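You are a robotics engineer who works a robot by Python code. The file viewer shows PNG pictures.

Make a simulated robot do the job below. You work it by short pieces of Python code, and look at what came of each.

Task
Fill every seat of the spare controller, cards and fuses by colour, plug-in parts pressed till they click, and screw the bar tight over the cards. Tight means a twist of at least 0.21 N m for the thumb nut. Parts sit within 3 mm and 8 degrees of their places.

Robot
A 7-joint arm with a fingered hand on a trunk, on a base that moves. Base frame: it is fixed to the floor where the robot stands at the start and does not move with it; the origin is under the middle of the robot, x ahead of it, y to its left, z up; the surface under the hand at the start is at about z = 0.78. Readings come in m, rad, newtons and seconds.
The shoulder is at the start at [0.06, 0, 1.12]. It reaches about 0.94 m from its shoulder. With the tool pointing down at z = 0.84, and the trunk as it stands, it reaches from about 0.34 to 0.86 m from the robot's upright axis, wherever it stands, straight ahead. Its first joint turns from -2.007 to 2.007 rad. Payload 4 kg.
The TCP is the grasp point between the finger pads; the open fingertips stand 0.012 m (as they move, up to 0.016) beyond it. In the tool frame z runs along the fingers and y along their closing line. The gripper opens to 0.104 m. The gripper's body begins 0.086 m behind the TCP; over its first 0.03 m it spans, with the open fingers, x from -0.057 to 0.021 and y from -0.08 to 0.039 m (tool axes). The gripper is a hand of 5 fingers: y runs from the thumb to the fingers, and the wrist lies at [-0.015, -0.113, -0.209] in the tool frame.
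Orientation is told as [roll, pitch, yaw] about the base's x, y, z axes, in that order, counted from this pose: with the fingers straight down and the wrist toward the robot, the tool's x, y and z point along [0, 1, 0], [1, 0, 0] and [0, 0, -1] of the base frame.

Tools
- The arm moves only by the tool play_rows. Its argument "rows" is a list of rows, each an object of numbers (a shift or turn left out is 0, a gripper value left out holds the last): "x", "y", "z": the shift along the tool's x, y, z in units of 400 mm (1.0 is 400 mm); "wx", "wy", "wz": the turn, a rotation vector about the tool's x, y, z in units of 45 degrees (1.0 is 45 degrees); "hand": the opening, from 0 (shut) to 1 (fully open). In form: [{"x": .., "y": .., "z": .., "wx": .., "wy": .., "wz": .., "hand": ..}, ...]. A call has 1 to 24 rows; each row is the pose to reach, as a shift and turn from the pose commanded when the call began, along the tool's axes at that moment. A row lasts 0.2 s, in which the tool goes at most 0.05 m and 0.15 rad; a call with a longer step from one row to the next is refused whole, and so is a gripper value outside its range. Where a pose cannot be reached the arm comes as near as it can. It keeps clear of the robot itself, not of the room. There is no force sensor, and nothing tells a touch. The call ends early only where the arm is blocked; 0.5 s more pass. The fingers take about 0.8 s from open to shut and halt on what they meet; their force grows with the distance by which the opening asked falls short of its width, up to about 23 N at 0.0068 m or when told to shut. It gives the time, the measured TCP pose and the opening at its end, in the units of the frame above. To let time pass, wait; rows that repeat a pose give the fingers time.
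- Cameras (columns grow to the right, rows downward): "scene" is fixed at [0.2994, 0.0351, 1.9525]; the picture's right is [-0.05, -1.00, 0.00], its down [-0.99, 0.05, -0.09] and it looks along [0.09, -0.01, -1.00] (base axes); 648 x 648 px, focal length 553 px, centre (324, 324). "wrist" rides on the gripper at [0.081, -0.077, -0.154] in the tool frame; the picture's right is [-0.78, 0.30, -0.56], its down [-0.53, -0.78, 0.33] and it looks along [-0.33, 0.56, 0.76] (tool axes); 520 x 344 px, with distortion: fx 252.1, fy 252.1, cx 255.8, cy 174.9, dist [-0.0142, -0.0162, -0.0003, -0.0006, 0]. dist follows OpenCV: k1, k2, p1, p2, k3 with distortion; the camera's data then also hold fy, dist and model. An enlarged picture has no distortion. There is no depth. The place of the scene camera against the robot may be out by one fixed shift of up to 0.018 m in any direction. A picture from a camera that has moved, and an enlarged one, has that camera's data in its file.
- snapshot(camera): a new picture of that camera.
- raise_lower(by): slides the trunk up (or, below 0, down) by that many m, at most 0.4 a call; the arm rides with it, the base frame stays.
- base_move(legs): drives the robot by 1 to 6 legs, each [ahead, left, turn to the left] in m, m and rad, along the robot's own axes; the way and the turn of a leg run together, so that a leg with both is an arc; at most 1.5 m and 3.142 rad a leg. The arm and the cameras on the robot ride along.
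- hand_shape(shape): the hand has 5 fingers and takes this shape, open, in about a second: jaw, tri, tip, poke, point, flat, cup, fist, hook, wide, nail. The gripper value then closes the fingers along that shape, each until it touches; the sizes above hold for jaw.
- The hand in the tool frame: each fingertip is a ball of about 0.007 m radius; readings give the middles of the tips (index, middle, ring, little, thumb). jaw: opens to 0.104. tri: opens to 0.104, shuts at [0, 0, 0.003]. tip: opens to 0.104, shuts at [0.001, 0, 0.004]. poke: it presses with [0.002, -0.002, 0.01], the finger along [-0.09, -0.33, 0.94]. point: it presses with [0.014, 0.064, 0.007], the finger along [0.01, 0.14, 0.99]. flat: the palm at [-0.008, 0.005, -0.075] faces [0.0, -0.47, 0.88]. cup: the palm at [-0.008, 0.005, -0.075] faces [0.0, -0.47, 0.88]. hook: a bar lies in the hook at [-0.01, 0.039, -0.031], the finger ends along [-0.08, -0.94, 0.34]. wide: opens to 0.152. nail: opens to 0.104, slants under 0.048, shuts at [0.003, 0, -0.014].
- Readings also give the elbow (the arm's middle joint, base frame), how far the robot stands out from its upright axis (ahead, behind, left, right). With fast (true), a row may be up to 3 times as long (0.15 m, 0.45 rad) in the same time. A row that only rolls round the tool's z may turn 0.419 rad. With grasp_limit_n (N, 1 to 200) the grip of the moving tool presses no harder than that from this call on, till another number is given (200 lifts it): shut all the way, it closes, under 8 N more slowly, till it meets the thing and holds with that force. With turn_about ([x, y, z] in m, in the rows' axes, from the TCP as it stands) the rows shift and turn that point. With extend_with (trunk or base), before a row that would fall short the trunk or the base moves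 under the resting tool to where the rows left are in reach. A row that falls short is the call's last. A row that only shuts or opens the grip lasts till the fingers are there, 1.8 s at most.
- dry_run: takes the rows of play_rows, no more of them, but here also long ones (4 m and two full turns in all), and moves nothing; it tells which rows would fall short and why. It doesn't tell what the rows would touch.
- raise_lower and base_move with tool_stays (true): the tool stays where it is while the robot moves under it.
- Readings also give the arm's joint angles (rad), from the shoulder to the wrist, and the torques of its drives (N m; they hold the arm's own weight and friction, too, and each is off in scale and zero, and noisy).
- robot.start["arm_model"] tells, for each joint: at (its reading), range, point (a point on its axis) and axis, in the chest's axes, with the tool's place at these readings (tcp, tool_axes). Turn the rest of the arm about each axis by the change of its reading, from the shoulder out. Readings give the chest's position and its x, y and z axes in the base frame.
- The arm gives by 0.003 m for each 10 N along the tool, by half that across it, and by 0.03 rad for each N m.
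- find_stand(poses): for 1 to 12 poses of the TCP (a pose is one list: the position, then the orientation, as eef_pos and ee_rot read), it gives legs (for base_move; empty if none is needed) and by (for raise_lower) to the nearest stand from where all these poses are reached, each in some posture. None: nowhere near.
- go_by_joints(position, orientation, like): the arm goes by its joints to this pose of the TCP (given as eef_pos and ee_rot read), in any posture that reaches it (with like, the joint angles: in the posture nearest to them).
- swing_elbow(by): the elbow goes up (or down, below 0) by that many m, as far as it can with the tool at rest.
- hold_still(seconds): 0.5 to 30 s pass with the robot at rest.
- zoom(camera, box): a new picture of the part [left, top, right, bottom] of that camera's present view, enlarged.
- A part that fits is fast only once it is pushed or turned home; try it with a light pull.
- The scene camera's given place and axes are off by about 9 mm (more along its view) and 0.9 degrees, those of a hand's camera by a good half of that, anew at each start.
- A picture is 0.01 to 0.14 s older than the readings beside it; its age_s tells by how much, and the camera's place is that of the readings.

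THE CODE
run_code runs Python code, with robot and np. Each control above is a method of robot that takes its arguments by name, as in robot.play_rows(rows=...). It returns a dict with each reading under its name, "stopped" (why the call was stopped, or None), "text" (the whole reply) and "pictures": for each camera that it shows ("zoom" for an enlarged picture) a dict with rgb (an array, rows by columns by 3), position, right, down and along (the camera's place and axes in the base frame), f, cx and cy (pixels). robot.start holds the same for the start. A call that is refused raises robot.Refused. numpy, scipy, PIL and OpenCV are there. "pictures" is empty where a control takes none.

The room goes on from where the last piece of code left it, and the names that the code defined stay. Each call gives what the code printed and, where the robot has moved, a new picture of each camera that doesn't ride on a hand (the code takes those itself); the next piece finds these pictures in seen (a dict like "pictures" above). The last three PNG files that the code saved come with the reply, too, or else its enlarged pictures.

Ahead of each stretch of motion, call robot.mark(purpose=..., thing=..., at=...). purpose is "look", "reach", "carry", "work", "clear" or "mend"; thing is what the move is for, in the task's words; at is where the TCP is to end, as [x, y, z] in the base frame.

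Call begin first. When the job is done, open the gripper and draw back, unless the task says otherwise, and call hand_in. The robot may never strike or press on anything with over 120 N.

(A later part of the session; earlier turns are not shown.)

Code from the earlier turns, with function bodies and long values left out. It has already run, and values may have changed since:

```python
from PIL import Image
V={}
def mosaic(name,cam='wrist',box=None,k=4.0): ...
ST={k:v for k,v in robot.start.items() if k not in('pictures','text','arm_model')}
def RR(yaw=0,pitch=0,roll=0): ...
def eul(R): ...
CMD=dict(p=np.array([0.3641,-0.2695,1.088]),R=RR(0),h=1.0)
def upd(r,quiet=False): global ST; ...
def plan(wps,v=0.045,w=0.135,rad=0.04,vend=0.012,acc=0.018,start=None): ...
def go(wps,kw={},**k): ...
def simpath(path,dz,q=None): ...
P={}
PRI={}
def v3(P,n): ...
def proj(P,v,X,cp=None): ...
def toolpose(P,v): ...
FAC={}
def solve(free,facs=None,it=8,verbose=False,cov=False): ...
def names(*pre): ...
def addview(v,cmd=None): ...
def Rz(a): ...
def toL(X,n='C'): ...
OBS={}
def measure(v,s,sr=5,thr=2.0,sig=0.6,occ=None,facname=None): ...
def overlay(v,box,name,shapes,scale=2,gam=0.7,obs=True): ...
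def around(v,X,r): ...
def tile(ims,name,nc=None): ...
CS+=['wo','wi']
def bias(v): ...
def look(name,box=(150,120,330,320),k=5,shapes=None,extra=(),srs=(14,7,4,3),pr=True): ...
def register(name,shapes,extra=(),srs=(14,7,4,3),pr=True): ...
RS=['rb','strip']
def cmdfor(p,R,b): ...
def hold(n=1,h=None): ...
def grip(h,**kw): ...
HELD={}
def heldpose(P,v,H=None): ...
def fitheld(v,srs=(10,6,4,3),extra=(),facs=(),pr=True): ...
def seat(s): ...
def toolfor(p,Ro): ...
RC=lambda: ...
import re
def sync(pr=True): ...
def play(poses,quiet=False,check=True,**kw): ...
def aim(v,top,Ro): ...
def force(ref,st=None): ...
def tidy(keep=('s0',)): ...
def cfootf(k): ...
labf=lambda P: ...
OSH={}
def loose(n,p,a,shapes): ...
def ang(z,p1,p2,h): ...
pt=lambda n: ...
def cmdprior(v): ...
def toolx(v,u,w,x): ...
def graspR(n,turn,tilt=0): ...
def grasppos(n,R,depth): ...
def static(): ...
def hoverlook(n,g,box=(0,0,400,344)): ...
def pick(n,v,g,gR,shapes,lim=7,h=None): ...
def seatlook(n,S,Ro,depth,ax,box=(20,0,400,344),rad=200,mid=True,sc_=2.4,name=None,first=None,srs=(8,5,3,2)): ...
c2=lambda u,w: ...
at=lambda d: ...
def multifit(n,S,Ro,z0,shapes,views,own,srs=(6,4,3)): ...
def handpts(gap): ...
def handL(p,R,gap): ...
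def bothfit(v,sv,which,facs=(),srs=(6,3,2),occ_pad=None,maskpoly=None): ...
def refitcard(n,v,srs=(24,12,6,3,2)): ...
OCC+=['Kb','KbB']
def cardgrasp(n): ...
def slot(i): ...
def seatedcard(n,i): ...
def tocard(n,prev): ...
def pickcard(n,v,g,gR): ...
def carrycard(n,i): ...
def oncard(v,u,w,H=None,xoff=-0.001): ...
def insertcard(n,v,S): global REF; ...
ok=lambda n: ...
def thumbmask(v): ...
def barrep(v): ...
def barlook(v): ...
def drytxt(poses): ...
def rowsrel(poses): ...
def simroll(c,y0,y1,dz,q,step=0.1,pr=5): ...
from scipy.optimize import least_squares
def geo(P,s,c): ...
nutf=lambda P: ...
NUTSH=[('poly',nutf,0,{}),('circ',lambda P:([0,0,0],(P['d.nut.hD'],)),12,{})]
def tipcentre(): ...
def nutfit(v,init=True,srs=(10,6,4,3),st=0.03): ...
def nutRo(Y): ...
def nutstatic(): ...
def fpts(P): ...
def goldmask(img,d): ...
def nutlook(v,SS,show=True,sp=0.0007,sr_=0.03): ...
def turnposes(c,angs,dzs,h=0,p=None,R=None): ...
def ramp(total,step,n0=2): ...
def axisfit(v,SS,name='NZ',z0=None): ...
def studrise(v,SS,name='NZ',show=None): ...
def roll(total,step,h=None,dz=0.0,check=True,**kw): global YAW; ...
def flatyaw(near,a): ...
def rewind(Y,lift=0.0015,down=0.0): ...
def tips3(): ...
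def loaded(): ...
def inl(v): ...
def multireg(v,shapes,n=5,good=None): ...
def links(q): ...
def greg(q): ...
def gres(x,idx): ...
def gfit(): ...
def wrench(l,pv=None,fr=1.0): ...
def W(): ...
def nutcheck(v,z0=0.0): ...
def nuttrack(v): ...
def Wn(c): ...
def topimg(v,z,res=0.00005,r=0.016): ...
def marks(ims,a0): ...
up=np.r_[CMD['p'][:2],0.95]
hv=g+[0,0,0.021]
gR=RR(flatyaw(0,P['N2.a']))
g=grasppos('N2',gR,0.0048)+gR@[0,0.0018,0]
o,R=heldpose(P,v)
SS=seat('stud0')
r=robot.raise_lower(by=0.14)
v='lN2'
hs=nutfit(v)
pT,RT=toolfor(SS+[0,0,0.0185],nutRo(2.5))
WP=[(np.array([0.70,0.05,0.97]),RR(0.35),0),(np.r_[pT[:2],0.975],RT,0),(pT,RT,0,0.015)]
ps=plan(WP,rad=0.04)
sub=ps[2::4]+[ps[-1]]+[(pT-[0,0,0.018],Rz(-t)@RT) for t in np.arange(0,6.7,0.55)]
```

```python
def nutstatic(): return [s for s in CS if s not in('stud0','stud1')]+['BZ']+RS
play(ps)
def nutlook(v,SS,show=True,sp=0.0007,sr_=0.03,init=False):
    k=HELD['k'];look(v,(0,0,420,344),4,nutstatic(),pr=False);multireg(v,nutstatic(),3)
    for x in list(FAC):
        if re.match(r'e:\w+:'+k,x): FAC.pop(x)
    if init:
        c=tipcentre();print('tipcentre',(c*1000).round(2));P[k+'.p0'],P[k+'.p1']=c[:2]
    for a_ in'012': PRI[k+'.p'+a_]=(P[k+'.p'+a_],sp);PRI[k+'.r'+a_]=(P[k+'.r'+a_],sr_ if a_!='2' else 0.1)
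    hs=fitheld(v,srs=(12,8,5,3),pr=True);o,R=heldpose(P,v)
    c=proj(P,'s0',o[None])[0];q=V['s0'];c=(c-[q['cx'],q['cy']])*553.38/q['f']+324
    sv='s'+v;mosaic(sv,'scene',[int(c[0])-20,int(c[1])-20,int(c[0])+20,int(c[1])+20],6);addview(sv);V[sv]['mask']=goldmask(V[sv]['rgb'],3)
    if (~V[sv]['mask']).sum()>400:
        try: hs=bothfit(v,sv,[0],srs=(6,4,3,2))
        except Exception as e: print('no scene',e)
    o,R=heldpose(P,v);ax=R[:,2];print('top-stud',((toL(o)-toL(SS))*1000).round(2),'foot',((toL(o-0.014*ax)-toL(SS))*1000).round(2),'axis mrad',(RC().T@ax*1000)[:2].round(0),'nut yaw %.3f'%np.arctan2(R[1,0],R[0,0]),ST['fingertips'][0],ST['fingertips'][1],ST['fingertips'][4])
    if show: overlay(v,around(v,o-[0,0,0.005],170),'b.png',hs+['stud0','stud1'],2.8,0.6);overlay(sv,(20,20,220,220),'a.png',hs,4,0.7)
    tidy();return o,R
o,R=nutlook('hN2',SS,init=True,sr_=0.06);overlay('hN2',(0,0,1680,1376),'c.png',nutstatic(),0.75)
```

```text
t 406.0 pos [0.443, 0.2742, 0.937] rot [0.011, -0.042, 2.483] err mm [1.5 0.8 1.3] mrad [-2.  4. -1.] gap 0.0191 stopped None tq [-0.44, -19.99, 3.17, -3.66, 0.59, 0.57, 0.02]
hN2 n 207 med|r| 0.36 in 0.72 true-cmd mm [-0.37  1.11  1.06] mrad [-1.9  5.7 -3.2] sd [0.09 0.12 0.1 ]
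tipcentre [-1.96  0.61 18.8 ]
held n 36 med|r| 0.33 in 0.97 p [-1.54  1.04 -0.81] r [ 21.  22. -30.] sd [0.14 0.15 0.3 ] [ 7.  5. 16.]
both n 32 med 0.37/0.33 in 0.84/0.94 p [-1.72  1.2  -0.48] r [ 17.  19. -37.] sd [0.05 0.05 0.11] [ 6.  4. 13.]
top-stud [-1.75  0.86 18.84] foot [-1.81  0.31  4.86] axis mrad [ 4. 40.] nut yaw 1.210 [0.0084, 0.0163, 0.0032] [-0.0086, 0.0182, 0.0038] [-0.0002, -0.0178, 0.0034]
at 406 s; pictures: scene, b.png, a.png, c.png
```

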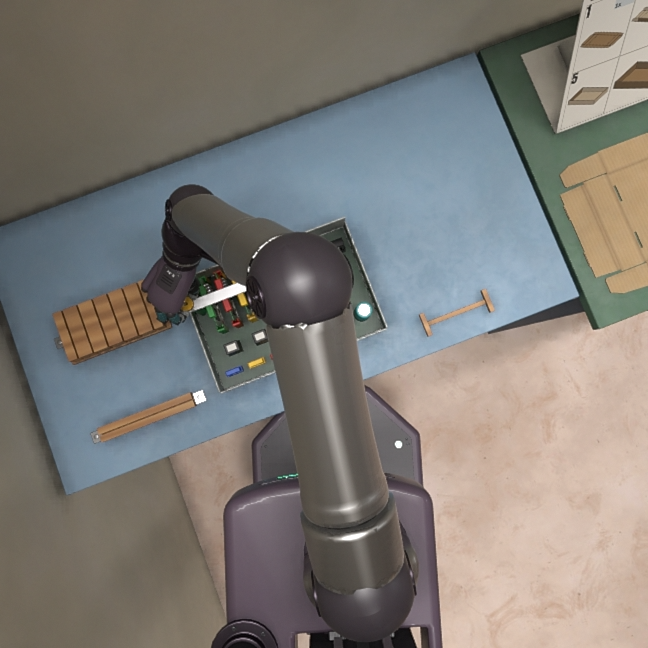

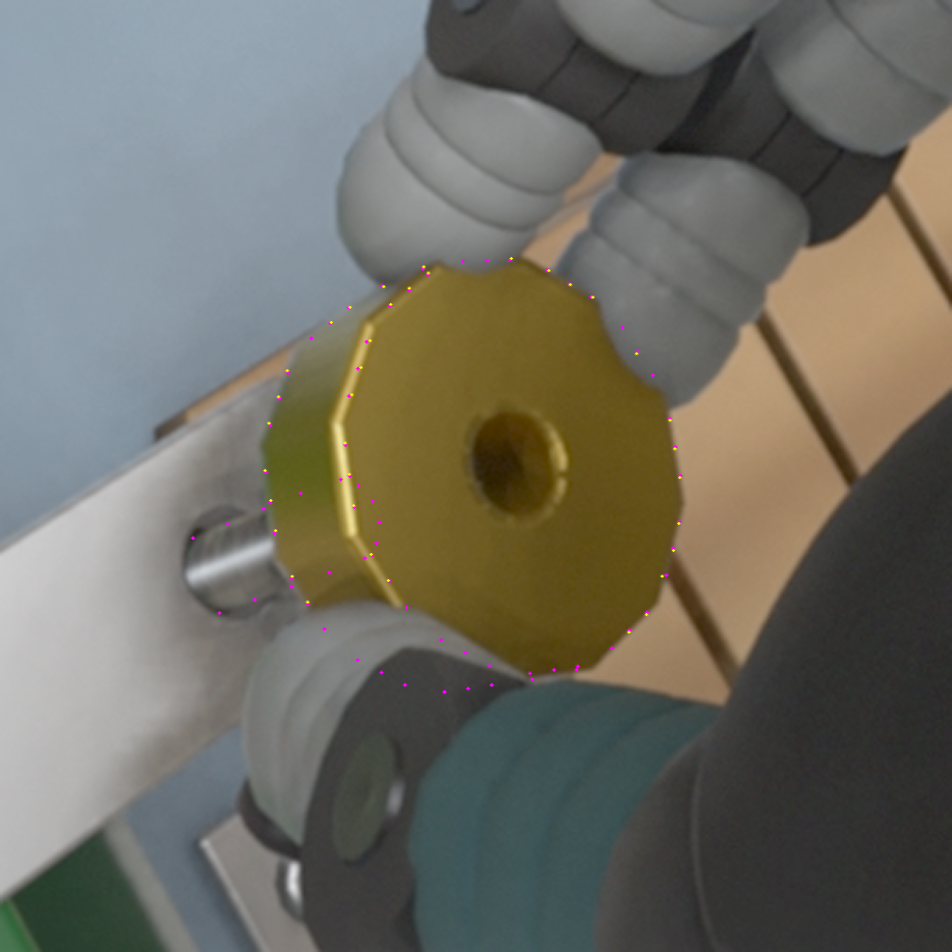

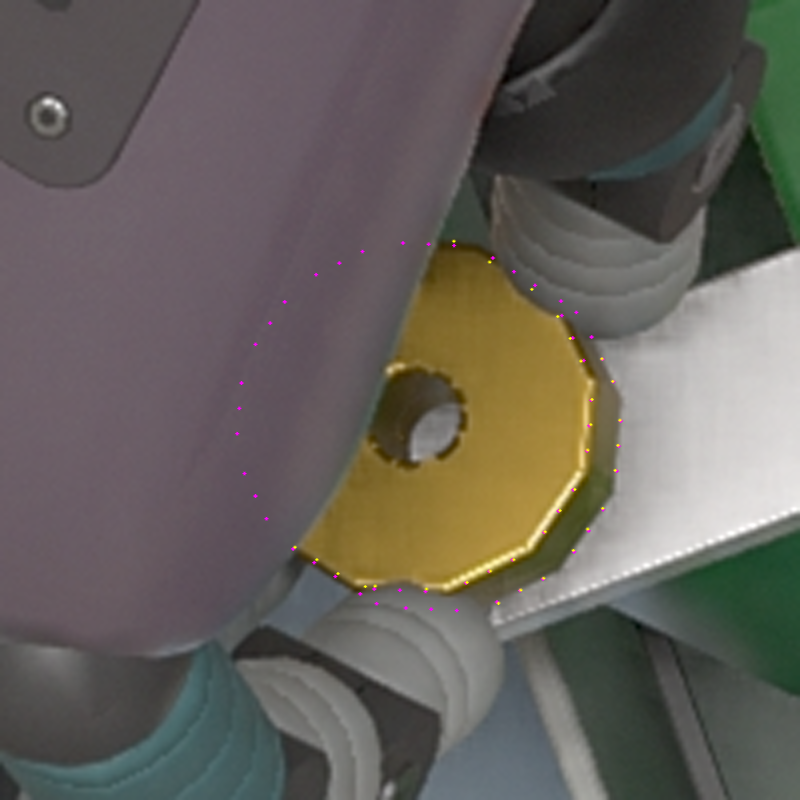

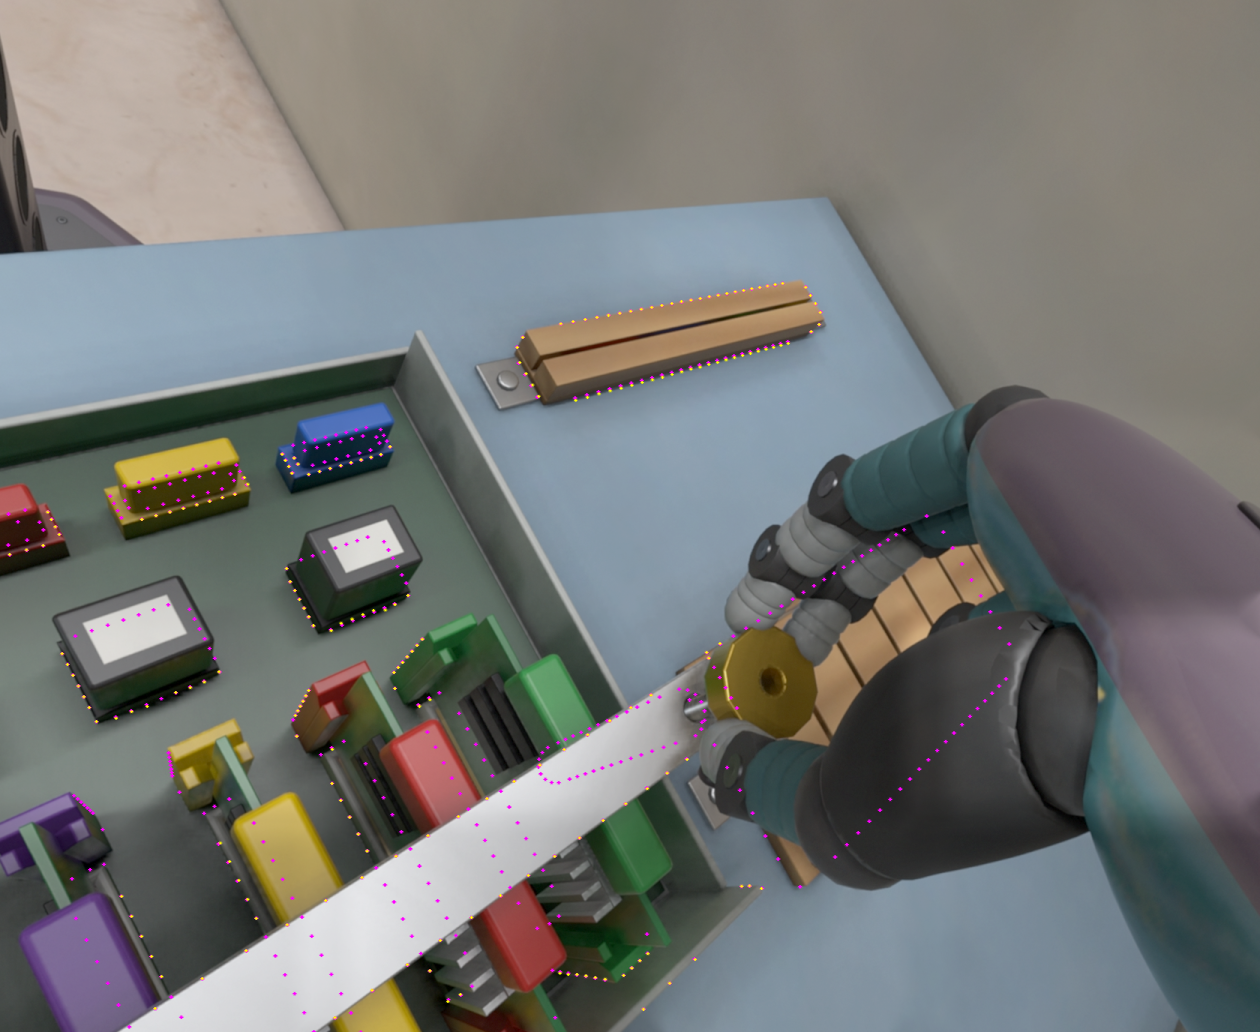

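```python
REF=V['hN2']['state'];pA,RA=aim('hN2',SS+[0,0,0.0165],nutRo(2.5));print(eul(RA))
robot.mark(purpose='work',thing='thumb nut',at=(pA-[0,0,0.016]).tolist())
play([(pA+[0,0,0.001]-[0,0,d],RA,0) for d in(0,0.001,0.003,0.005,0.0075)]);F=force(REF);print(F.round(2))
if F[2]<3.5:
    play([(pA-[0,0,d],RA,0) for d in(0.010,0.013,0.0155,0.0175)]);F=force(REF);print(F.round(2))
look('pN2',(0,0,420,344),4,nutstatic(),pr=False);multireg('pN2',nutstatic(),3);axisfit('pN2',SS,z0=0.0015);studrise('pN2',SS,show='b.png');W()
p_,R_=toolpose(P,'pN2');print('nut in tool',(R_.T@(v3(P,'NZ.p')-p_)*1000).round(2))
```

```text
[-0.0235 -0.0143  2.4665]
t 407.5 pos [0.4413, 0.2706, 0.9269] rot [-0.022, -0.014, 2.471] err mm [ 0.1 -0.9  0.1] mrad [-1.  1.  4.] gap 0.0192 stopped None tq [-0.66, -20.0, 2.85, -3.7, 0.56, 0.52, 0.1]
[-0.07  0.08  0.33  0.06 -0.01  0.05]
t 408.9 pos [0.4421, 0.2715, 0.9177] rot [-0.022, -0.014, 2.47] err mm [ 0.9 -0.   1.9] mrad [-1.  1.  3.] gap 0.0213 stopped None tq [-0.61, -17.07, 2.25, -2.36, 0.2, 0.19, 0.04]
[ 0.94 -0.22  6.48  0.03  0.01  0.04]
pN2 n 198 med|r| 0.40 in 0.72 true-cmd mm [-0.54  0.65  2.08] mrad [-1.3  2.2  3.4] sd [0.09 0.11 0.09]
axisfit sc 30.6 n 48 top-stud [ 0.17 -0.09  2.01] turn 0.159 tilt -0.026 -0.001
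stud tip over nut top -0.75 mm (score 34.1)
wrench [ 0.92 -0.51  5.82  0.02  0.02 -0.01] shear 0.6 [[0.0094, 0.0166, 0.0032], [-0.0087, 0.018, 0.0033], [-0.0002, -0.0172, 0.0032]]
nut in tool [-2.06  1.28 -2.47]
at 409 s; pictures: scene, b.png
```

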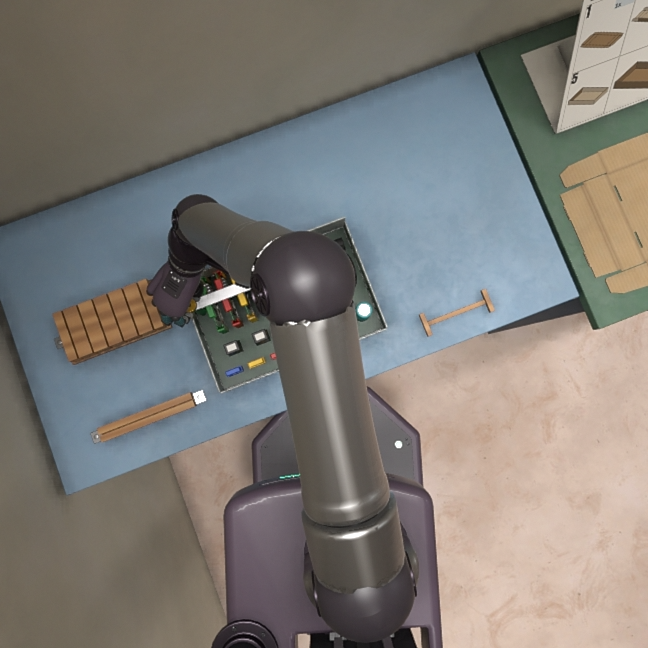

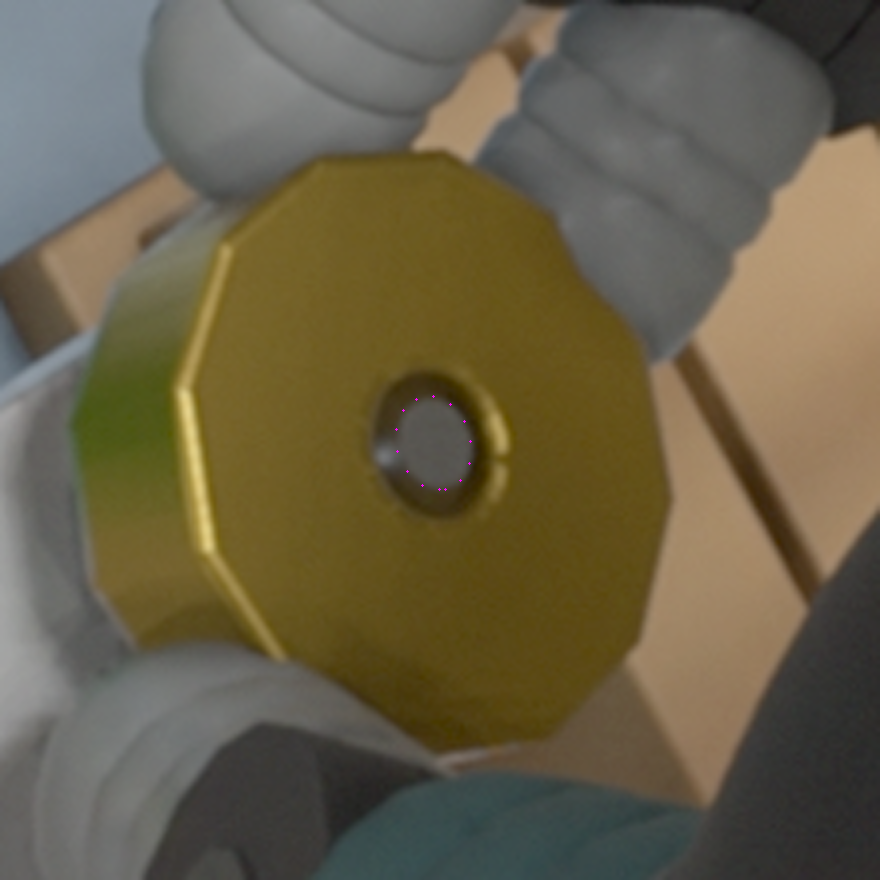

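```python
YAW=eul(CMD['R'])[2];cc=SS-[0.0,0.0006,0];an=ramp(-6.5,0.146);print(len(an))
play(turnposes(cc,an,np.linspace(0.0003,-0.0004,len(an))));YAW-=6.5;W()
Image.fromarray(nutcheck('t1N2',0.001)).save('b.png');print(ST['joint angles'])
```

```text
47
t 414.2 pos [0.4415, 0.2781, 0.917] rot [-0.015, -0.018, -0.852] err mm [0.3 1.4 1.2] mrad [ 3. -9.  3.] gap 0.0197 stopped None tq [-0.58, -16.66, 4.91, 0.73, 0.29, -0.63, 0.03]
t 419.1 pos [0.439, 0.2718, 0.9161] rot [-0.02, -0.015, 2.255] err mm [-1.7  0.3  0.7] mrad [-2.  3.  5.] gap 0.0193 stopped None tq [0.48, -17.38, 5.37, 0.96, 0.42, -0.07, 0.16]
wrench [ 0.61  1.38  2.62 -0.01  0.04  0.11] shear -0.1 [[0.0091, 0.0149, 0.0042], [-0.0098, 0.018, 0.0042], [-0.0002, -0.0172, 0.0032]]
t1N2 n 131 med|r| 0.41 in 0.69 true-cmd mm [ 1.19 -0.17 -0.41] mrad [-2.8 16.4  7.1] sd [0.11 0.12 0.1 ]
axisfit sc 9.7 n 15 top-stud [-0.12 -0.4   0.85] turn 0.456 tilt -0.001 -0.011
stud tip over nut top 3.35 mm (score 1.1)
nut in tool [-1.17  3.48 -4.17] yaw -4.03 nut-hand 0.032
[0.326, 1.649, 1.189, 1.473, 2.238, -0.955, 1.695]
at 419 s; pictures: scene, b.png
```

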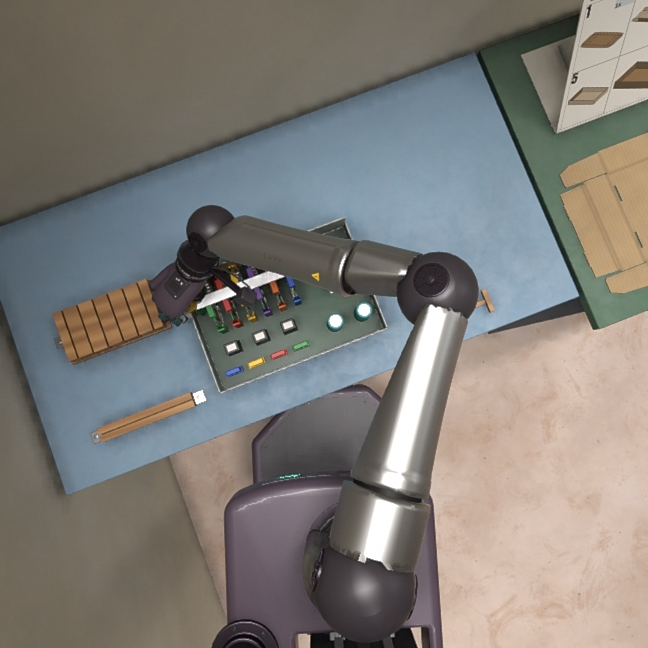

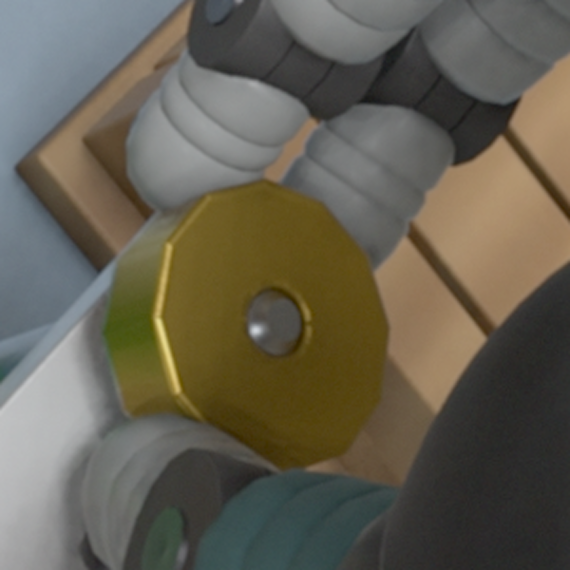

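```python
def setbias(v,bt,br):
    ks=names(v+'.')
    def f(x):
        for k,y in zip(ks,x): P[k]=y
        b_=bias(v);return np.r_[(b_[0]-bt)*1000,(b_[1]-br)*300]
    s=least_squares(f,[P[k] for k in ks],x_scale=0.001);f(s.x)
def multireg(v,shapes,n=3,good=None):
    ks=names(v+'.');best=(inl(v),{k:P[k] for k in ks});rng=np.random.default_rng(0)
    for i in range(n+1):
        setbias(v,np.array([0,0.0005,0.0003])+(i>0)*rng.normal(size=3)*0.001,np.array([0,0.003,0])+(i>0)*rng.normal(size=3)*0.003)
        register(v,shapes,srs=(14,7,4,3),pr=False);c=inl(v)
        if c>best[0]: best=(c,{k:P[k] for k in ks})
        if good and best[0]>=good and i>0: break
    P.update(best[1]);register(v,shapes,srs=(4,3));return best[0]
multireg('t1N2',nutstatic(),4);axisfit('t1N2',SS,z0=0.001);studrise('t1N2',SS,show='b.png')
p_,R_=toolpose(P,'t1N2');print('nut in tool',(R_.T@(v3(P,'NZ.p')-p_)*1000).round(2))
```

```text
t1N2 n 170 med|r| 0.31 in 0.76 true-cmd mm [-1.37  0.72  1.18] mrad [-2.3  4.1  5.6] sd [0.09 0.11 0.08]
axisfit sc 30.2 n 47 top-stud [ 0.08 -0.27  1.04] turn 0.081 tilt -0.023 -0.004
stud tip over nut top 0.20 mm (score 15.3)
nut in tool [-2.65  0.89 -2.78]
at 419 s; pictures: b.png
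```

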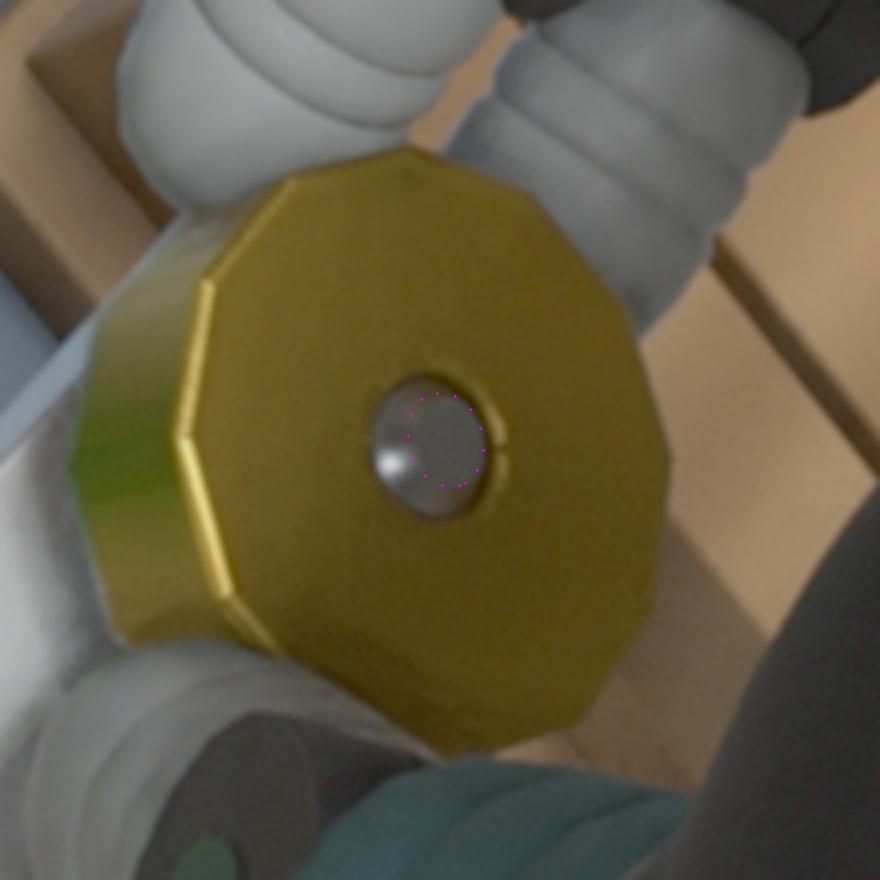

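```python
NET=6.36;ztop=P['NZ.p2'];aN=P['NZ.a'];BI=np.array([-0.0003,0.0008,0.0008])
pc_=np.r_[SS[:2],ztop-0.0003]-BI
HELD.clear();robot.mark(purpose='work',thing='thumb nut',at=pc_.tolist())
play([(CMD['p']+[0,0,0.001],CMD['R'].copy(),0.45),(pc_+[0,0,0.001],RR(YAW),0.45)],check=False)
roll(flatyaw(2.68,aN)-YAW,0.33,0.45,dz=-0.001)
def stroke(tag,d,z0):
    global NET
    grip(0.0,grasp_limit_n=8);i0=nutcheck('g'+tag,z0);a0=P['NZ.a']
    roll(-d,0.2,0.0,dz=-d/6283);w=W();i1=nutcheck('t'+tag,z0-d/6283)
    lag=(P['NZ.a']-a0+d+0.1)%(np.pi/6)-0.1;NET+=d-lag;print('lag %.2f net %.2f'%(lag,NET));tile([i0,i1],'b.png',2)
stroke('2N2',6.7,0.001)
```

```text
t 420.9 pos [0.4409, 0.2743, 0.9205] rot [-0.005, 0.001, 2.252] err mm [-0.4  0.4  1.1] mrad [ 2. -5.  2.] gap 0.0461 stopped None tq [-0.21, -18.42, 7.17, 0.23, 0.75, 0.06, 0.05]
t 425.7 pos [0.442, 0.2735, 0.9199] rot [-0.003, 0.0, 2.435] err mm [ 0.7 -0.4  1.5] mrad [ 2. -2. -3.] gap 0.0461 stopped None tq [-0.52, -19.84, 4.82, -2.49, 0.55, 0.45, 0.1]
t 427.3 pos [0.4419, 0.2735, 0.9201] rot [-0.001, 0.0, 2.435] err mm [ 0.6 -0.4  1.7] mrad [ 1. -1. -3.] gap 0.0187 stopped None tq [-0.11, -19.76, 4.84, -2.63, 0.62, 0.43, 0.05]
tips [0.0099, 0.0164, 0.0038] [-0.0094, 0.0169, 0.005] [0.0007, -0.0187, 0.0035]
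g2N2 n 184 med|r| 0.33 in 0.77 true-cmd mm [-1.15  0.04  0.71] mrad [ 1.1  0.2 -1.6] sd [0.09 0.11 0.1 ]
axisfit sc 30.7 n 48 top-stud [0.14 0.05 0.97] turn 0.108 tilt -0.023 0.015
stud tip over nut top 0.85 mm (score 20.8)
nut in tool [-1.1  -0.29 -0.32] yaw 2.44 nut-hand 0.028
t 431.5 pos [0.442, 0.2734, 0.919] rot [-0.002, 0.0, -0.915] err mm [ 0.7 -0.5  1.2] mrad [-1.  2. -3.] gap 0.0195 stopped None tq [0.28, -16.79, 4.6, 0.6, 0.8, -1.28, -0.04]
t 435.8 pos [0.4411, 0.2745, 0.9183] rot [0.004, -0.001, 2.03] err mm [-0.2  0.6  1. ] mrad [-1.  4.  9.] gap 0.0174 stopped None tq [0.37, -17.49, 6.89, 1.27, 0.46, 0.22, 0.07]
wrench [ 0.15  1.01 -0.39  0.01  0.08  0.01] shear -0.6 [[0.0089, 0.015, 0.0037], [-0.0086, 0.0153, 0.005], [0.0007, -0.0192, 0.0026]]
t2N2 n 203 med|r| 0.42 in 0.74 true-cmd mm [-1.11  0.72  0.46] mrad [1.7 3.9 6.9] sd [0.11 0.1  0.08]
axisfit sc 30.0 n 40 top-stud [ 0.21 -0.12 -0.26] turn 0.323 tilt -0.024 0.014
stud tip over nut top 1.40 mm (score 13.4)
nut in tool [-0.61 -0.47 -0.42] yaw -4.26 nut-hand 0.127
lag 0.11 net 12.95
at 436 s; pictures: scene, b.png
```

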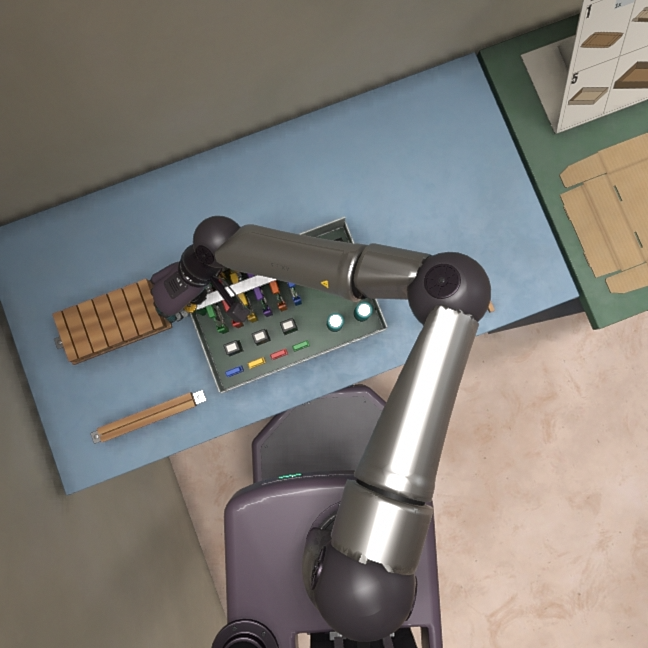

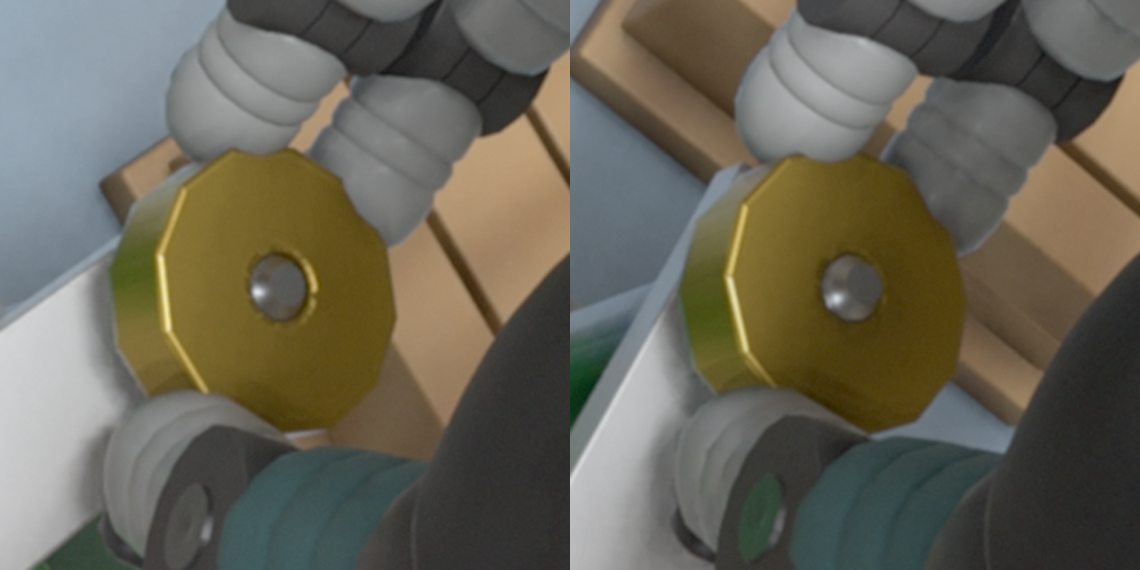

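```python
rewind(flatyaw(2.42,P['NZ.a']),down=0.0002)
stroke('3N2',min(6.8,YAW+4.25),-0.0002)
if abs(loaded())<0.003 and NET<20.2:
    d4=24.7-NET+0.15;rewind(flatyaw(2.42,P['NZ.a']),down=0.0)
    stroke('4N2',d4,-0.0012)
```

```text
t 437.4 pos [0.4403, 0.2731, 0.9188] rot [0.003, -0.001, 2.019] err mm [-1.  -0.8  0. ] mrad [-0.  3. -2.] gap 0.048 stopped None tq [-0.29, -17.86, 7.1, 0.49, 0.61, 0.34, 0.12]
t 442.5 pos [0.4414, 0.2732, 0.9174] rot [0.002, -0.006, 2.681] err mm [ 0.1 -0.7  0.3] mrad [1. 6. 2.] gap 0.048 stopped None tq [-0.34, -19.99, 4.88, -2.96, 0.63, 0.49, 0.03]
t 444.3 pos [0.4411, 0.2737, 0.9176] rot [0.006, -0.005, 2.678] err mm [-0.2 -0.2  0.5] mrad [-3.  7. -1.] gap 0.0206 stopped None tq [0.48, -20.73, 4.31, -3.61, 0.41, 0.26, -0.02]
tips [0.009, 0.0157, 0.0035] [-0.009, 0.0174, 0.0045] [-0.0003, -0.0185, 0.0024]
g3N2 n 225 med|r| 0.39 in 0.77 true-cmd mm [-0.81  1.16  0.3 ] mrad [-0.9  7.7 -1.1] sd [0.07 0.09 0.09]
axisfit sc 34.7 n 47 top-stud [ 0.03  0.08 -0.15] turn 0.337 tilt -0.027 0.004
stud tip over nut top 1.20 mm (score 21.8)
nut in tool [ 0.06 -0.69 -0.88] yaw 2.68 nut-hand 0.016
t 448.5 pos [0.4411, 0.2731, 0.917] rot [-0.002, 0.0, -0.727] err mm [-0.2 -0.8  0.4] mrad [-1.  1. -6.] gap 0.0201 stopped None tq [-0.5, -16.18, 4.84, 0.35, 0.54, -0.88, -0.04]
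t 452.6 pos [0.4406, 0.2743, 0.9166] rot [0.001, -0.007, 2.161] err mm [-0.7  0.4  0.6] mrad [ 5.  5. -1.] gap 0.0202 stopped None tq [0.6, -16.8, 6.05, 1.39, 0.49, -0.31, 0.2]
wrench [1.11 2.24 0.8  0.03 0.05 0.1 ] shear 0.3 [[0.0094, 0.0165, 0.0026], [-0.01, 0.0164, 0.0034], [-0.0006, -0.02, 0.0032]]
t3N2 n 198 med|r| 0.28 in 0.78 true-cmd mm [-1.25  1.07  0.39] mrad [ 4.8  6.  -1.2] sd [0.1  0.1  0.08]
axisfit sc 30.2 n 44 top-stud [ 0.25 -0.12 -1.03] turn 0.433 tilt -0.026 0.006
stud tip over nut top 2.55 mm (score 18.2)
nut in tool [-0.45 -0.95 -0.99] yaw -4.12 nut-hand 0.105
lag 0.09 net 19.66
t 454.4 pos [0.4395, 0.2724, 0.9168] rot [0.0, -0.004, 2.167] err mm [-1.8 -1.5 -0.7] mrad [3. 2. 5.] gap 0.0479 stopped None tq [0.32, -18.16, 7.39, 0.94, 0.66, 0.26, 0.13]
t 459.2 pos [0.4392, 0.2725, 0.9167] rot [0.0, -0.001, 2.268] err mm [-2.1 -1.4  0.7] mrad [1. 1. 2.] gap 0.0479 stopped None tq [-0.62, -18.77, 4.85, -2.79, 0.66, 0.32, 0.12]
t 461.0 pos [0.4391, 0.2728, 0.9166] rot [0.003, -0.001, 2.263] err mm [-2.2 -1.1  0.6] mrad [-1.  3. -3.] gap 0.0212 stopped None tq [0.28, -19.63, 4.91, -2.78, 0.54, 0.23, 0.02]
tips [0.0085, 0.0153, 0.0049] [-0.0088, 0.0175, 0.0047] [-0.0001, -0.0191, 0.0029]
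g4N2 n 174 med|r| 0.28 in 0.74 true-cmd mm [-1.98  0.26  0.95] mrad [ 1.2  1.8 -2.9] sd [0.1  0.11 0.08]
axisfit sc 32.1 n 44 top-stud [ 0.09  0.03 -1.3 ] turn 0.481 tilt -0.022 0.017
stud tip over nut top 2.45 mm (score 17.6)
nut in tool [-1.63 -0.75 -0.17] yaw 2.27 nut-hand 0.051
t 464.4 pos [0.4418, 0.2744, 0.9168] rot [-0.001, -0.001, -0.333] err mm [0.5 0.5 1.2] mrad [-1. -1. -5.] gap 0.0211 stopped None tq [1.07, -15.54, 3.45, 0.98, 0.78, -1.47, -0.15]
t 467.8 pos [0.441, 0.2746, 0.9167] rot [-0.005, -0.001, -2.918] err mm [-0.3  0.7  1.5] mrad [5. 2. 3.] gap 0.02 stopped None tq [-0.51, -18.98, 6.03, 0.31, 0.86, 0.01, -0.06]
wrench [ 0.68 -1.95  1.91 -0.06 -0.   -0.01] shear 0.6 [[0.0085, 0.0153, 0.0049], [-0.0088, 0.0175, 0.0047], [-0.0007, -0.019, 0.0033]]
t4N2 n 219 med|r| 0.34 in 0.80 true-cmd mm [-0.81  0.36  0.27] mrad [-1.1  6.8  3.7] sd [0.06 0.11 0.06]
axisfit sc 31.2 n 44 top-stud [ 0.08  0.23 -2.23] turn 0.061 tilt -0.022 -0.018
stud tip over nut top 3.25 mm (score 18.6)
nut in tool [-0.26 -0.83 -0.74] yaw -2.92 nut-hand 0.099
lag 0.06 net 24.79
at 468 s; pictures: scene, b.png
```

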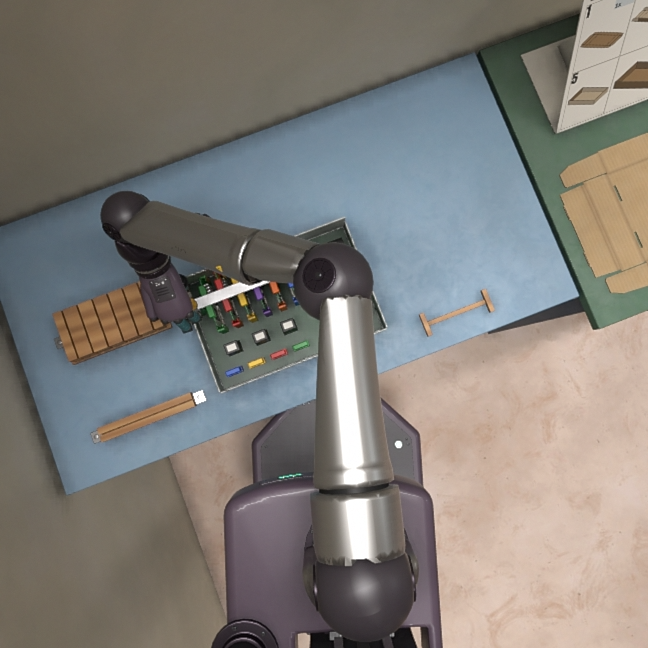

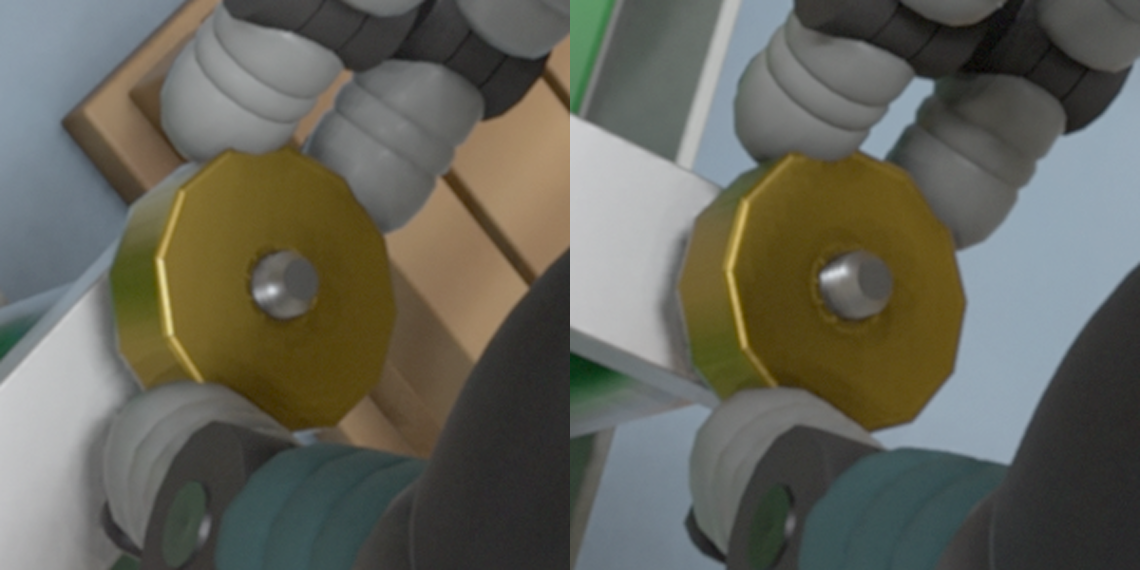

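```python
rewind(flatyaw(1.35,P['NZ.a'])+0.04,down=0.0002)
grip(0.0,grasp_limit_n=200);Wn(SS);ims=[nutcheck('g5N2',-0.0022)];a5=P['NZ.a'];Y5=YAW
for i,d in enumerate((0.6,0.35,0.35,0.35,0.35,0.35,0.35)):
    roll(-d,0.13,0.0,dz=-d/6283,check=False);M=Wn(SS);off=np.linalg.norm(np.array(ST['eef_pos'])[:2]-CMD['p'][:2])
    P['NZ.a']-=d*0.8;im=nuttrack('k%dN2'%i);print('hand turned %.2f nut turned %.2f'%(Y5-YAW,a5-P['NZ.a']))
    if M>0.19 or off>0.005 or (Y5-YAW)-(a5-P['NZ.a'])>0.2: break
tile(ims+[im],'b.png',2)
```

```text
t 469.4 pos [0.4422, 0.274, 0.9167] rot [-0.005, -0.001, -2.917] err mm [0.9 0.1 0. ] mrad [5. 2. 4.] gap 0.0475 stopped None tq [0.21, -20.73, 6.15, -0.09, 0.69, -0.66, 0.05]
t 473.6 pos [0.4431, 0.2746, 0.9162] rot [0.0, 0.002, 1.413] err mm [1.8 0.7 1.2] mrad [-2.  0.  3.] gap 0.0475 stopped None tq [-0.48, -17.78, 4.72, -1.82, 0.15, 0.02, 0.11]
t 475.2 pos [0.4431, 0.2745, 0.916] rot [0.0, 0.002, 1.415] err mm [1.8 0.6 1. ] mrad [-2.  0.  5.] gap 0.0191 stopped None tq [0.32, -16.86, 5.37, -1.38, 0.02, 0.01, 0.08]
tips [0.0074, 0.0156, 0.0036] [-0.0096, 0.0149, 0.0036] [-0.0005, -0.0192, 0.0034]
wrench [ 0.27 -0.04 -1.47 -0.03  0.   -0.03] shear -0.6 [[0.0074, 0.0156, 0.0036], [-0.0096, 0.0149, 0.0036], [-0.0005, -0.0192, 0.0034]]
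twist about stud -0.03
g5N2 n 184 med|r| 0.35 in 0.83 true-cmd mm [0.57 1.42 0.08] mrad [-1.6 -0.   2.9] sd [0.15 0.09 0.06]
axisfit sc 30.1 n 44 top-stud [ 0.17 -0.13 -2.16] turn 0.046 tilt -0.001 0.028
stud tip over nut top 3.40 mm (score 26.0)
nut in tool [ 0.8  -0.97 -1.2 ] yaw 1.41 nut-hand -0.059
t 477.1 pos [0.4422, 0.2744, 0.9159] rot [0.001, 0.0, 0.813] err mm [0.9 0.5 1. ] mrad [1. 1. 3.] gap 0.0164 stopped None tq [-0.91, -16.66, 4.73, 0.08, -0.19, 0.05, 0.13]
wrench [ 1.98  0.63 -1.62  0.04 -0.    0.05] shear 0.7 [[0.009, 0.0156, 0.0037], [-0.0087, 0.0132, 0.0043], [-0.0005, -0.0192, 0.0034]]
twist about stud 0.05
k0N2 n 111 med|r| 0.36 in 0.85 true-cmd mm [0.74 0.76 0.22] mrad [ 1.  -1.8  2.4] sd [0.17 0.14 0.11]
nut turn -0.542 (-0.107) sc 24 in tool [ 1.18 -0.83 -1.29] hand yaw 0.813
hand turned 0.60 nut turned 0.59
t 478.7 pos [0.4422, 0.2745, 0.9156] rot [0.003, 0.002, 0.466] err mm [0.9 0.6 0.8] mrad [2. 3. 6.] gap 0.0165 stopped None tq [-1.38, -15.21, 5.23, 0.36, -0.3, 0.2, 0.14]
wrench [ 2.43 -1.04 -0.1   0.04 -0.02  0.05] shear 2.8 [[0.0097, 0.0136, 0.0038], [-0.0082, 0.0145, 0.0026], [-0.002, -0.0188, 0.0025]]
twist about stud 0.05
k1N2 n 97 med|r| 0.32 in 0.91 true-cmd mm [ 1.31  0.54 -0.39] mrad [3.2 4.1 3.7] sd [0.26 0.14 0.11]
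nut turn -0.877 (-0.055) sc 23 in tool [ 1.6 -1.6 -2.5] hand yaw 0.464
hand turned 0.95 nut turned 0.92
t 480.3 pos [0.4417, 0.2745, 0.9154] rot [-0.002, 0.0, 0.113] err mm [0.4 0.6 0.6] mrad [-2. -0.  3.] gap 0.0157 stopped None tq [-1.54, -15.83, 5.51, -0.7, -0.38, 0.03, 0.21]
wrench [ 1.56 -2.02  0.25  0.07 -0.03  0.15] shear 3.4 [[0.0097, 0.0136, 0.0038], [-0.0102, 0.0141, 0.0023], [-0.0037, -0.0182, 0.0031]]
twist about stud 0.15
k2N2 n 93 med|r| 0.25 in 0.88 true-cmd mm [0.22 0.64 0.43] mrad [ 0.  -3.7  3.3] sd [0.21 0.15 0.13]
nut turn -1.200 (-0.043) sc 21 in tool [ 1.08 -0.97 -2.11] hand yaw 0.114
hand turned 1.30 nut turned 1.25
t 481.7 pos [0.4423, 0.2736, 0.9156] rot [0.001, -0.001, -0.227] err mm [ 1.  -0.3  0.9] mrad [ 1. -1. 13.] gap 0.0159 stopped None tq [-1.48, -16.19, 6.28, 0.07, -0.1, -0.11, 0.24]
wrench [ 3.74 -1.56 -2.27  0.03 -0.03  0.24] shear 0.6 [[0.0081, 0.0149, 0.0036], [-0.01, 0.0139, 0.0035], [-0.0016, -0.0189, 0.002]]
twist about stud 0.24
k3N2 n 115 med|r| 0.32 in 0.80 true-cmd mm [-0.29  0.42  0.27] mrad [-1.3 -5.3 14.7] sd [0.2  0.08 0.11]
nut turn -1.525 (-0.045) sc 29 in tool [ 0.91 -0.81 -1.32] hand yaw -0.225
hand turned 1.65 nut turned 1.57
at 482 s; pictures: scene, b.png
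```

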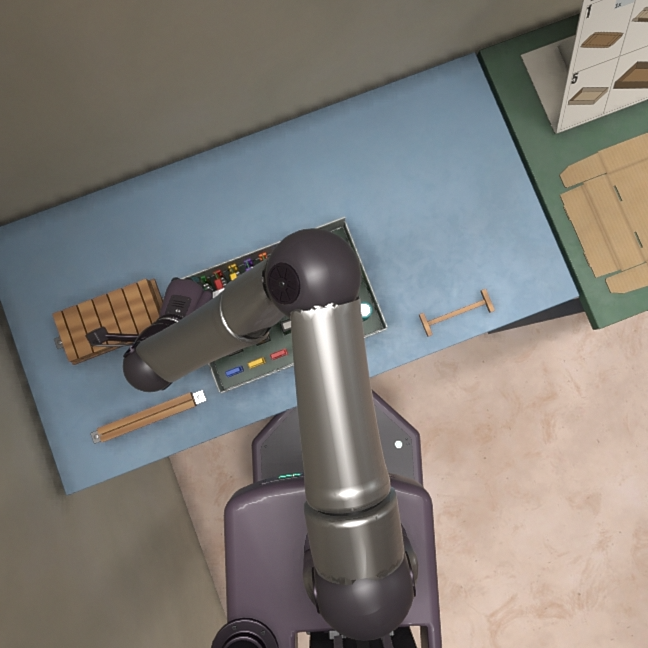

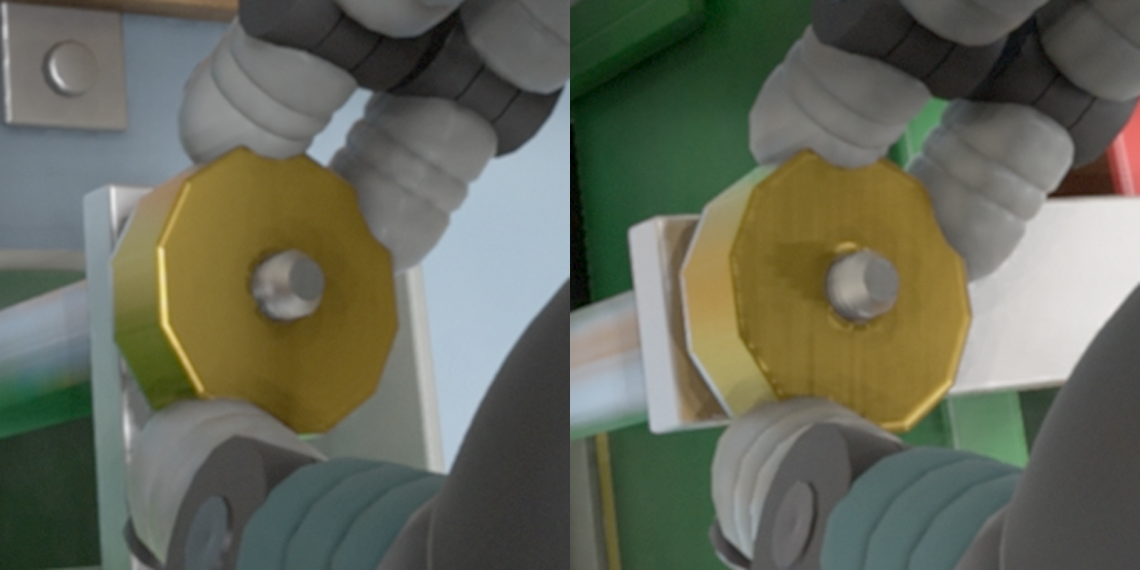

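```python
ims=[]
for i in range(4):
    d=0.15;roll(-d,0.08,0.0,check=False);M=Wn(SS);off=np.linalg.norm(np.array(ST['eef_pos'])[:2]-CMD['p'][:2])
    P['NZ.a']-=d*0.2;ims.append(nuttrack('m%dN2'%i));lag=(Y5-YAW)-(a5-P['NZ.a']);print('hand turned %.2f nut turned %.2f'%(Y5-YAW,a5-P['NZ.a']))
    if M>0.37 or off>0.005 or lag>0.45: break
tile(ims,'b.png',3)
```

```text
t 482.8 pos [0.4425, 0.2738, 0.9155] rot [0.0, -0.001, -0.378] err mm [ 1.2 -0.1  0.8] mrad [-0. -1. 12.] gap 0.0159 stopped None tq [-0.66, -16.95, 5.43, -0.61, -0.05, -0.58, 0.31]
wrench [ 2.11 -0.47 -1.57  0.02 -0.01  0.34] shear 1.7 [[0.0081, 0.0149, 0.0036], [-0.0099, 0.015, 0.0036], [-0.0026, -0.0175, 0.0026]]
twist about stud 0.34
m0N2 n 125 med|r| 0.36 in 0.86 true-cmd mm [-0.03  0.7   0.11] mrad [-2.9 -5.5 11.5] sd [0.19 0.1  0.11]
nut turn -1.615 (-0.059) sc 24 in tool [ 0.2  -0.73 -0.54] hand yaw -0.378
hand turned 1.80 nut turned 1.66
t 484.1 pos [0.4428, 0.2748, 0.9155] rot [0.002, -0.004, -0.533] err mm [1.5 0.9 0.8] mrad [-0. -4.  7.] gap 0.0158 stopped None tq [-0.05, -16.29, 4.7, 0.98, 0.82, -1.18, 0.07]
wrench [ 5.17  3.18 -2.8   0.01 -0.02  0.26] shear -5.0 [[0.0073, 0.0141, 0.0041], [-0.0099, 0.0156, 0.0032], [0.0037, -0.0173, 0.0032]]
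twist about stud 0.26
m1N2 n 110 med|r| 0.31 in 0.92 true-cmd mm [1.28 2.37 0.42] mrad [-1.1 -6.4  6.5] sd [0.22 0.27 0.23]
nut turn -1.646 (-0.001) sc 16 in tool [-2.29 -1.05 -0.4 ] hand yaw -0.533
hand turned 1.95 nut turned 1.69
t 485.5 pos [0.4445, 0.277, 0.9147] rot [0.006, -0.001, -0.677] err mm [ 3.2  3.1 -0. ] mrad [ 4. -5. 13.] gap 0.0159 stopped None tq [0.2, -16.04, 3.69, 1.97, 1.42, -1.69, -0.04]
wrench [ 6.82  5.79 -2.45  0.    0.02  0.22] shear -1.2 [[0.0073, 0.0117, 0.0028], [-0.0084, 0.0167, 0.0039], [0.0007, -0.0179, 0.0021]]
twist about stud 0.23
m2N2 n 119 med|r| 0.26 in 0.87 true-cmd mm [ 2.18  3.13 -0.13] mrad [ 0.1 -4.  10.6] sd [0.15 0.15 0.14]
nut turn -1.644 (0.032) sc 21 in tool [-3.39 -0.97 -0.93] hand yaw -0.679
hand turned 2.10 nut turned 1.69
t 486.8 pos [0.4443, 0.2769, 0.9146] rot [0.0, -0.004, -0.834] err mm [ 3.   3.  -0.1] mrad [-3. -3.  6.] gap 0.016 stopped None tq [0.21, -16.6, 4.22, 0.95, 1.15, -1.71, -0.04]
wrench [ 5.62  4.68 -2.57  0.02 -0.02  0.17] shear 2.4 [[0.0093, 0.0123, 0.0038], [-0.0091, 0.0172, 0.0045], [-0.0023, -0.0169, 0.0026]]
twist about stud 0.17
m3N2 n 133 med|r| 0.54 in 0.82 true-cmd mm [1.46 3.06 0.1 ] mrad [-3.2 -7.8  6.4] sd [0.15 0.18 0.16]
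nut turn -1.598 (0.076) sc 22 in tool [-3.17  0.03 -0.65] hand yaw -0.833
hand turned 2.25 nut turned 1.64
at 487 s; pictures: scene, b.png
```

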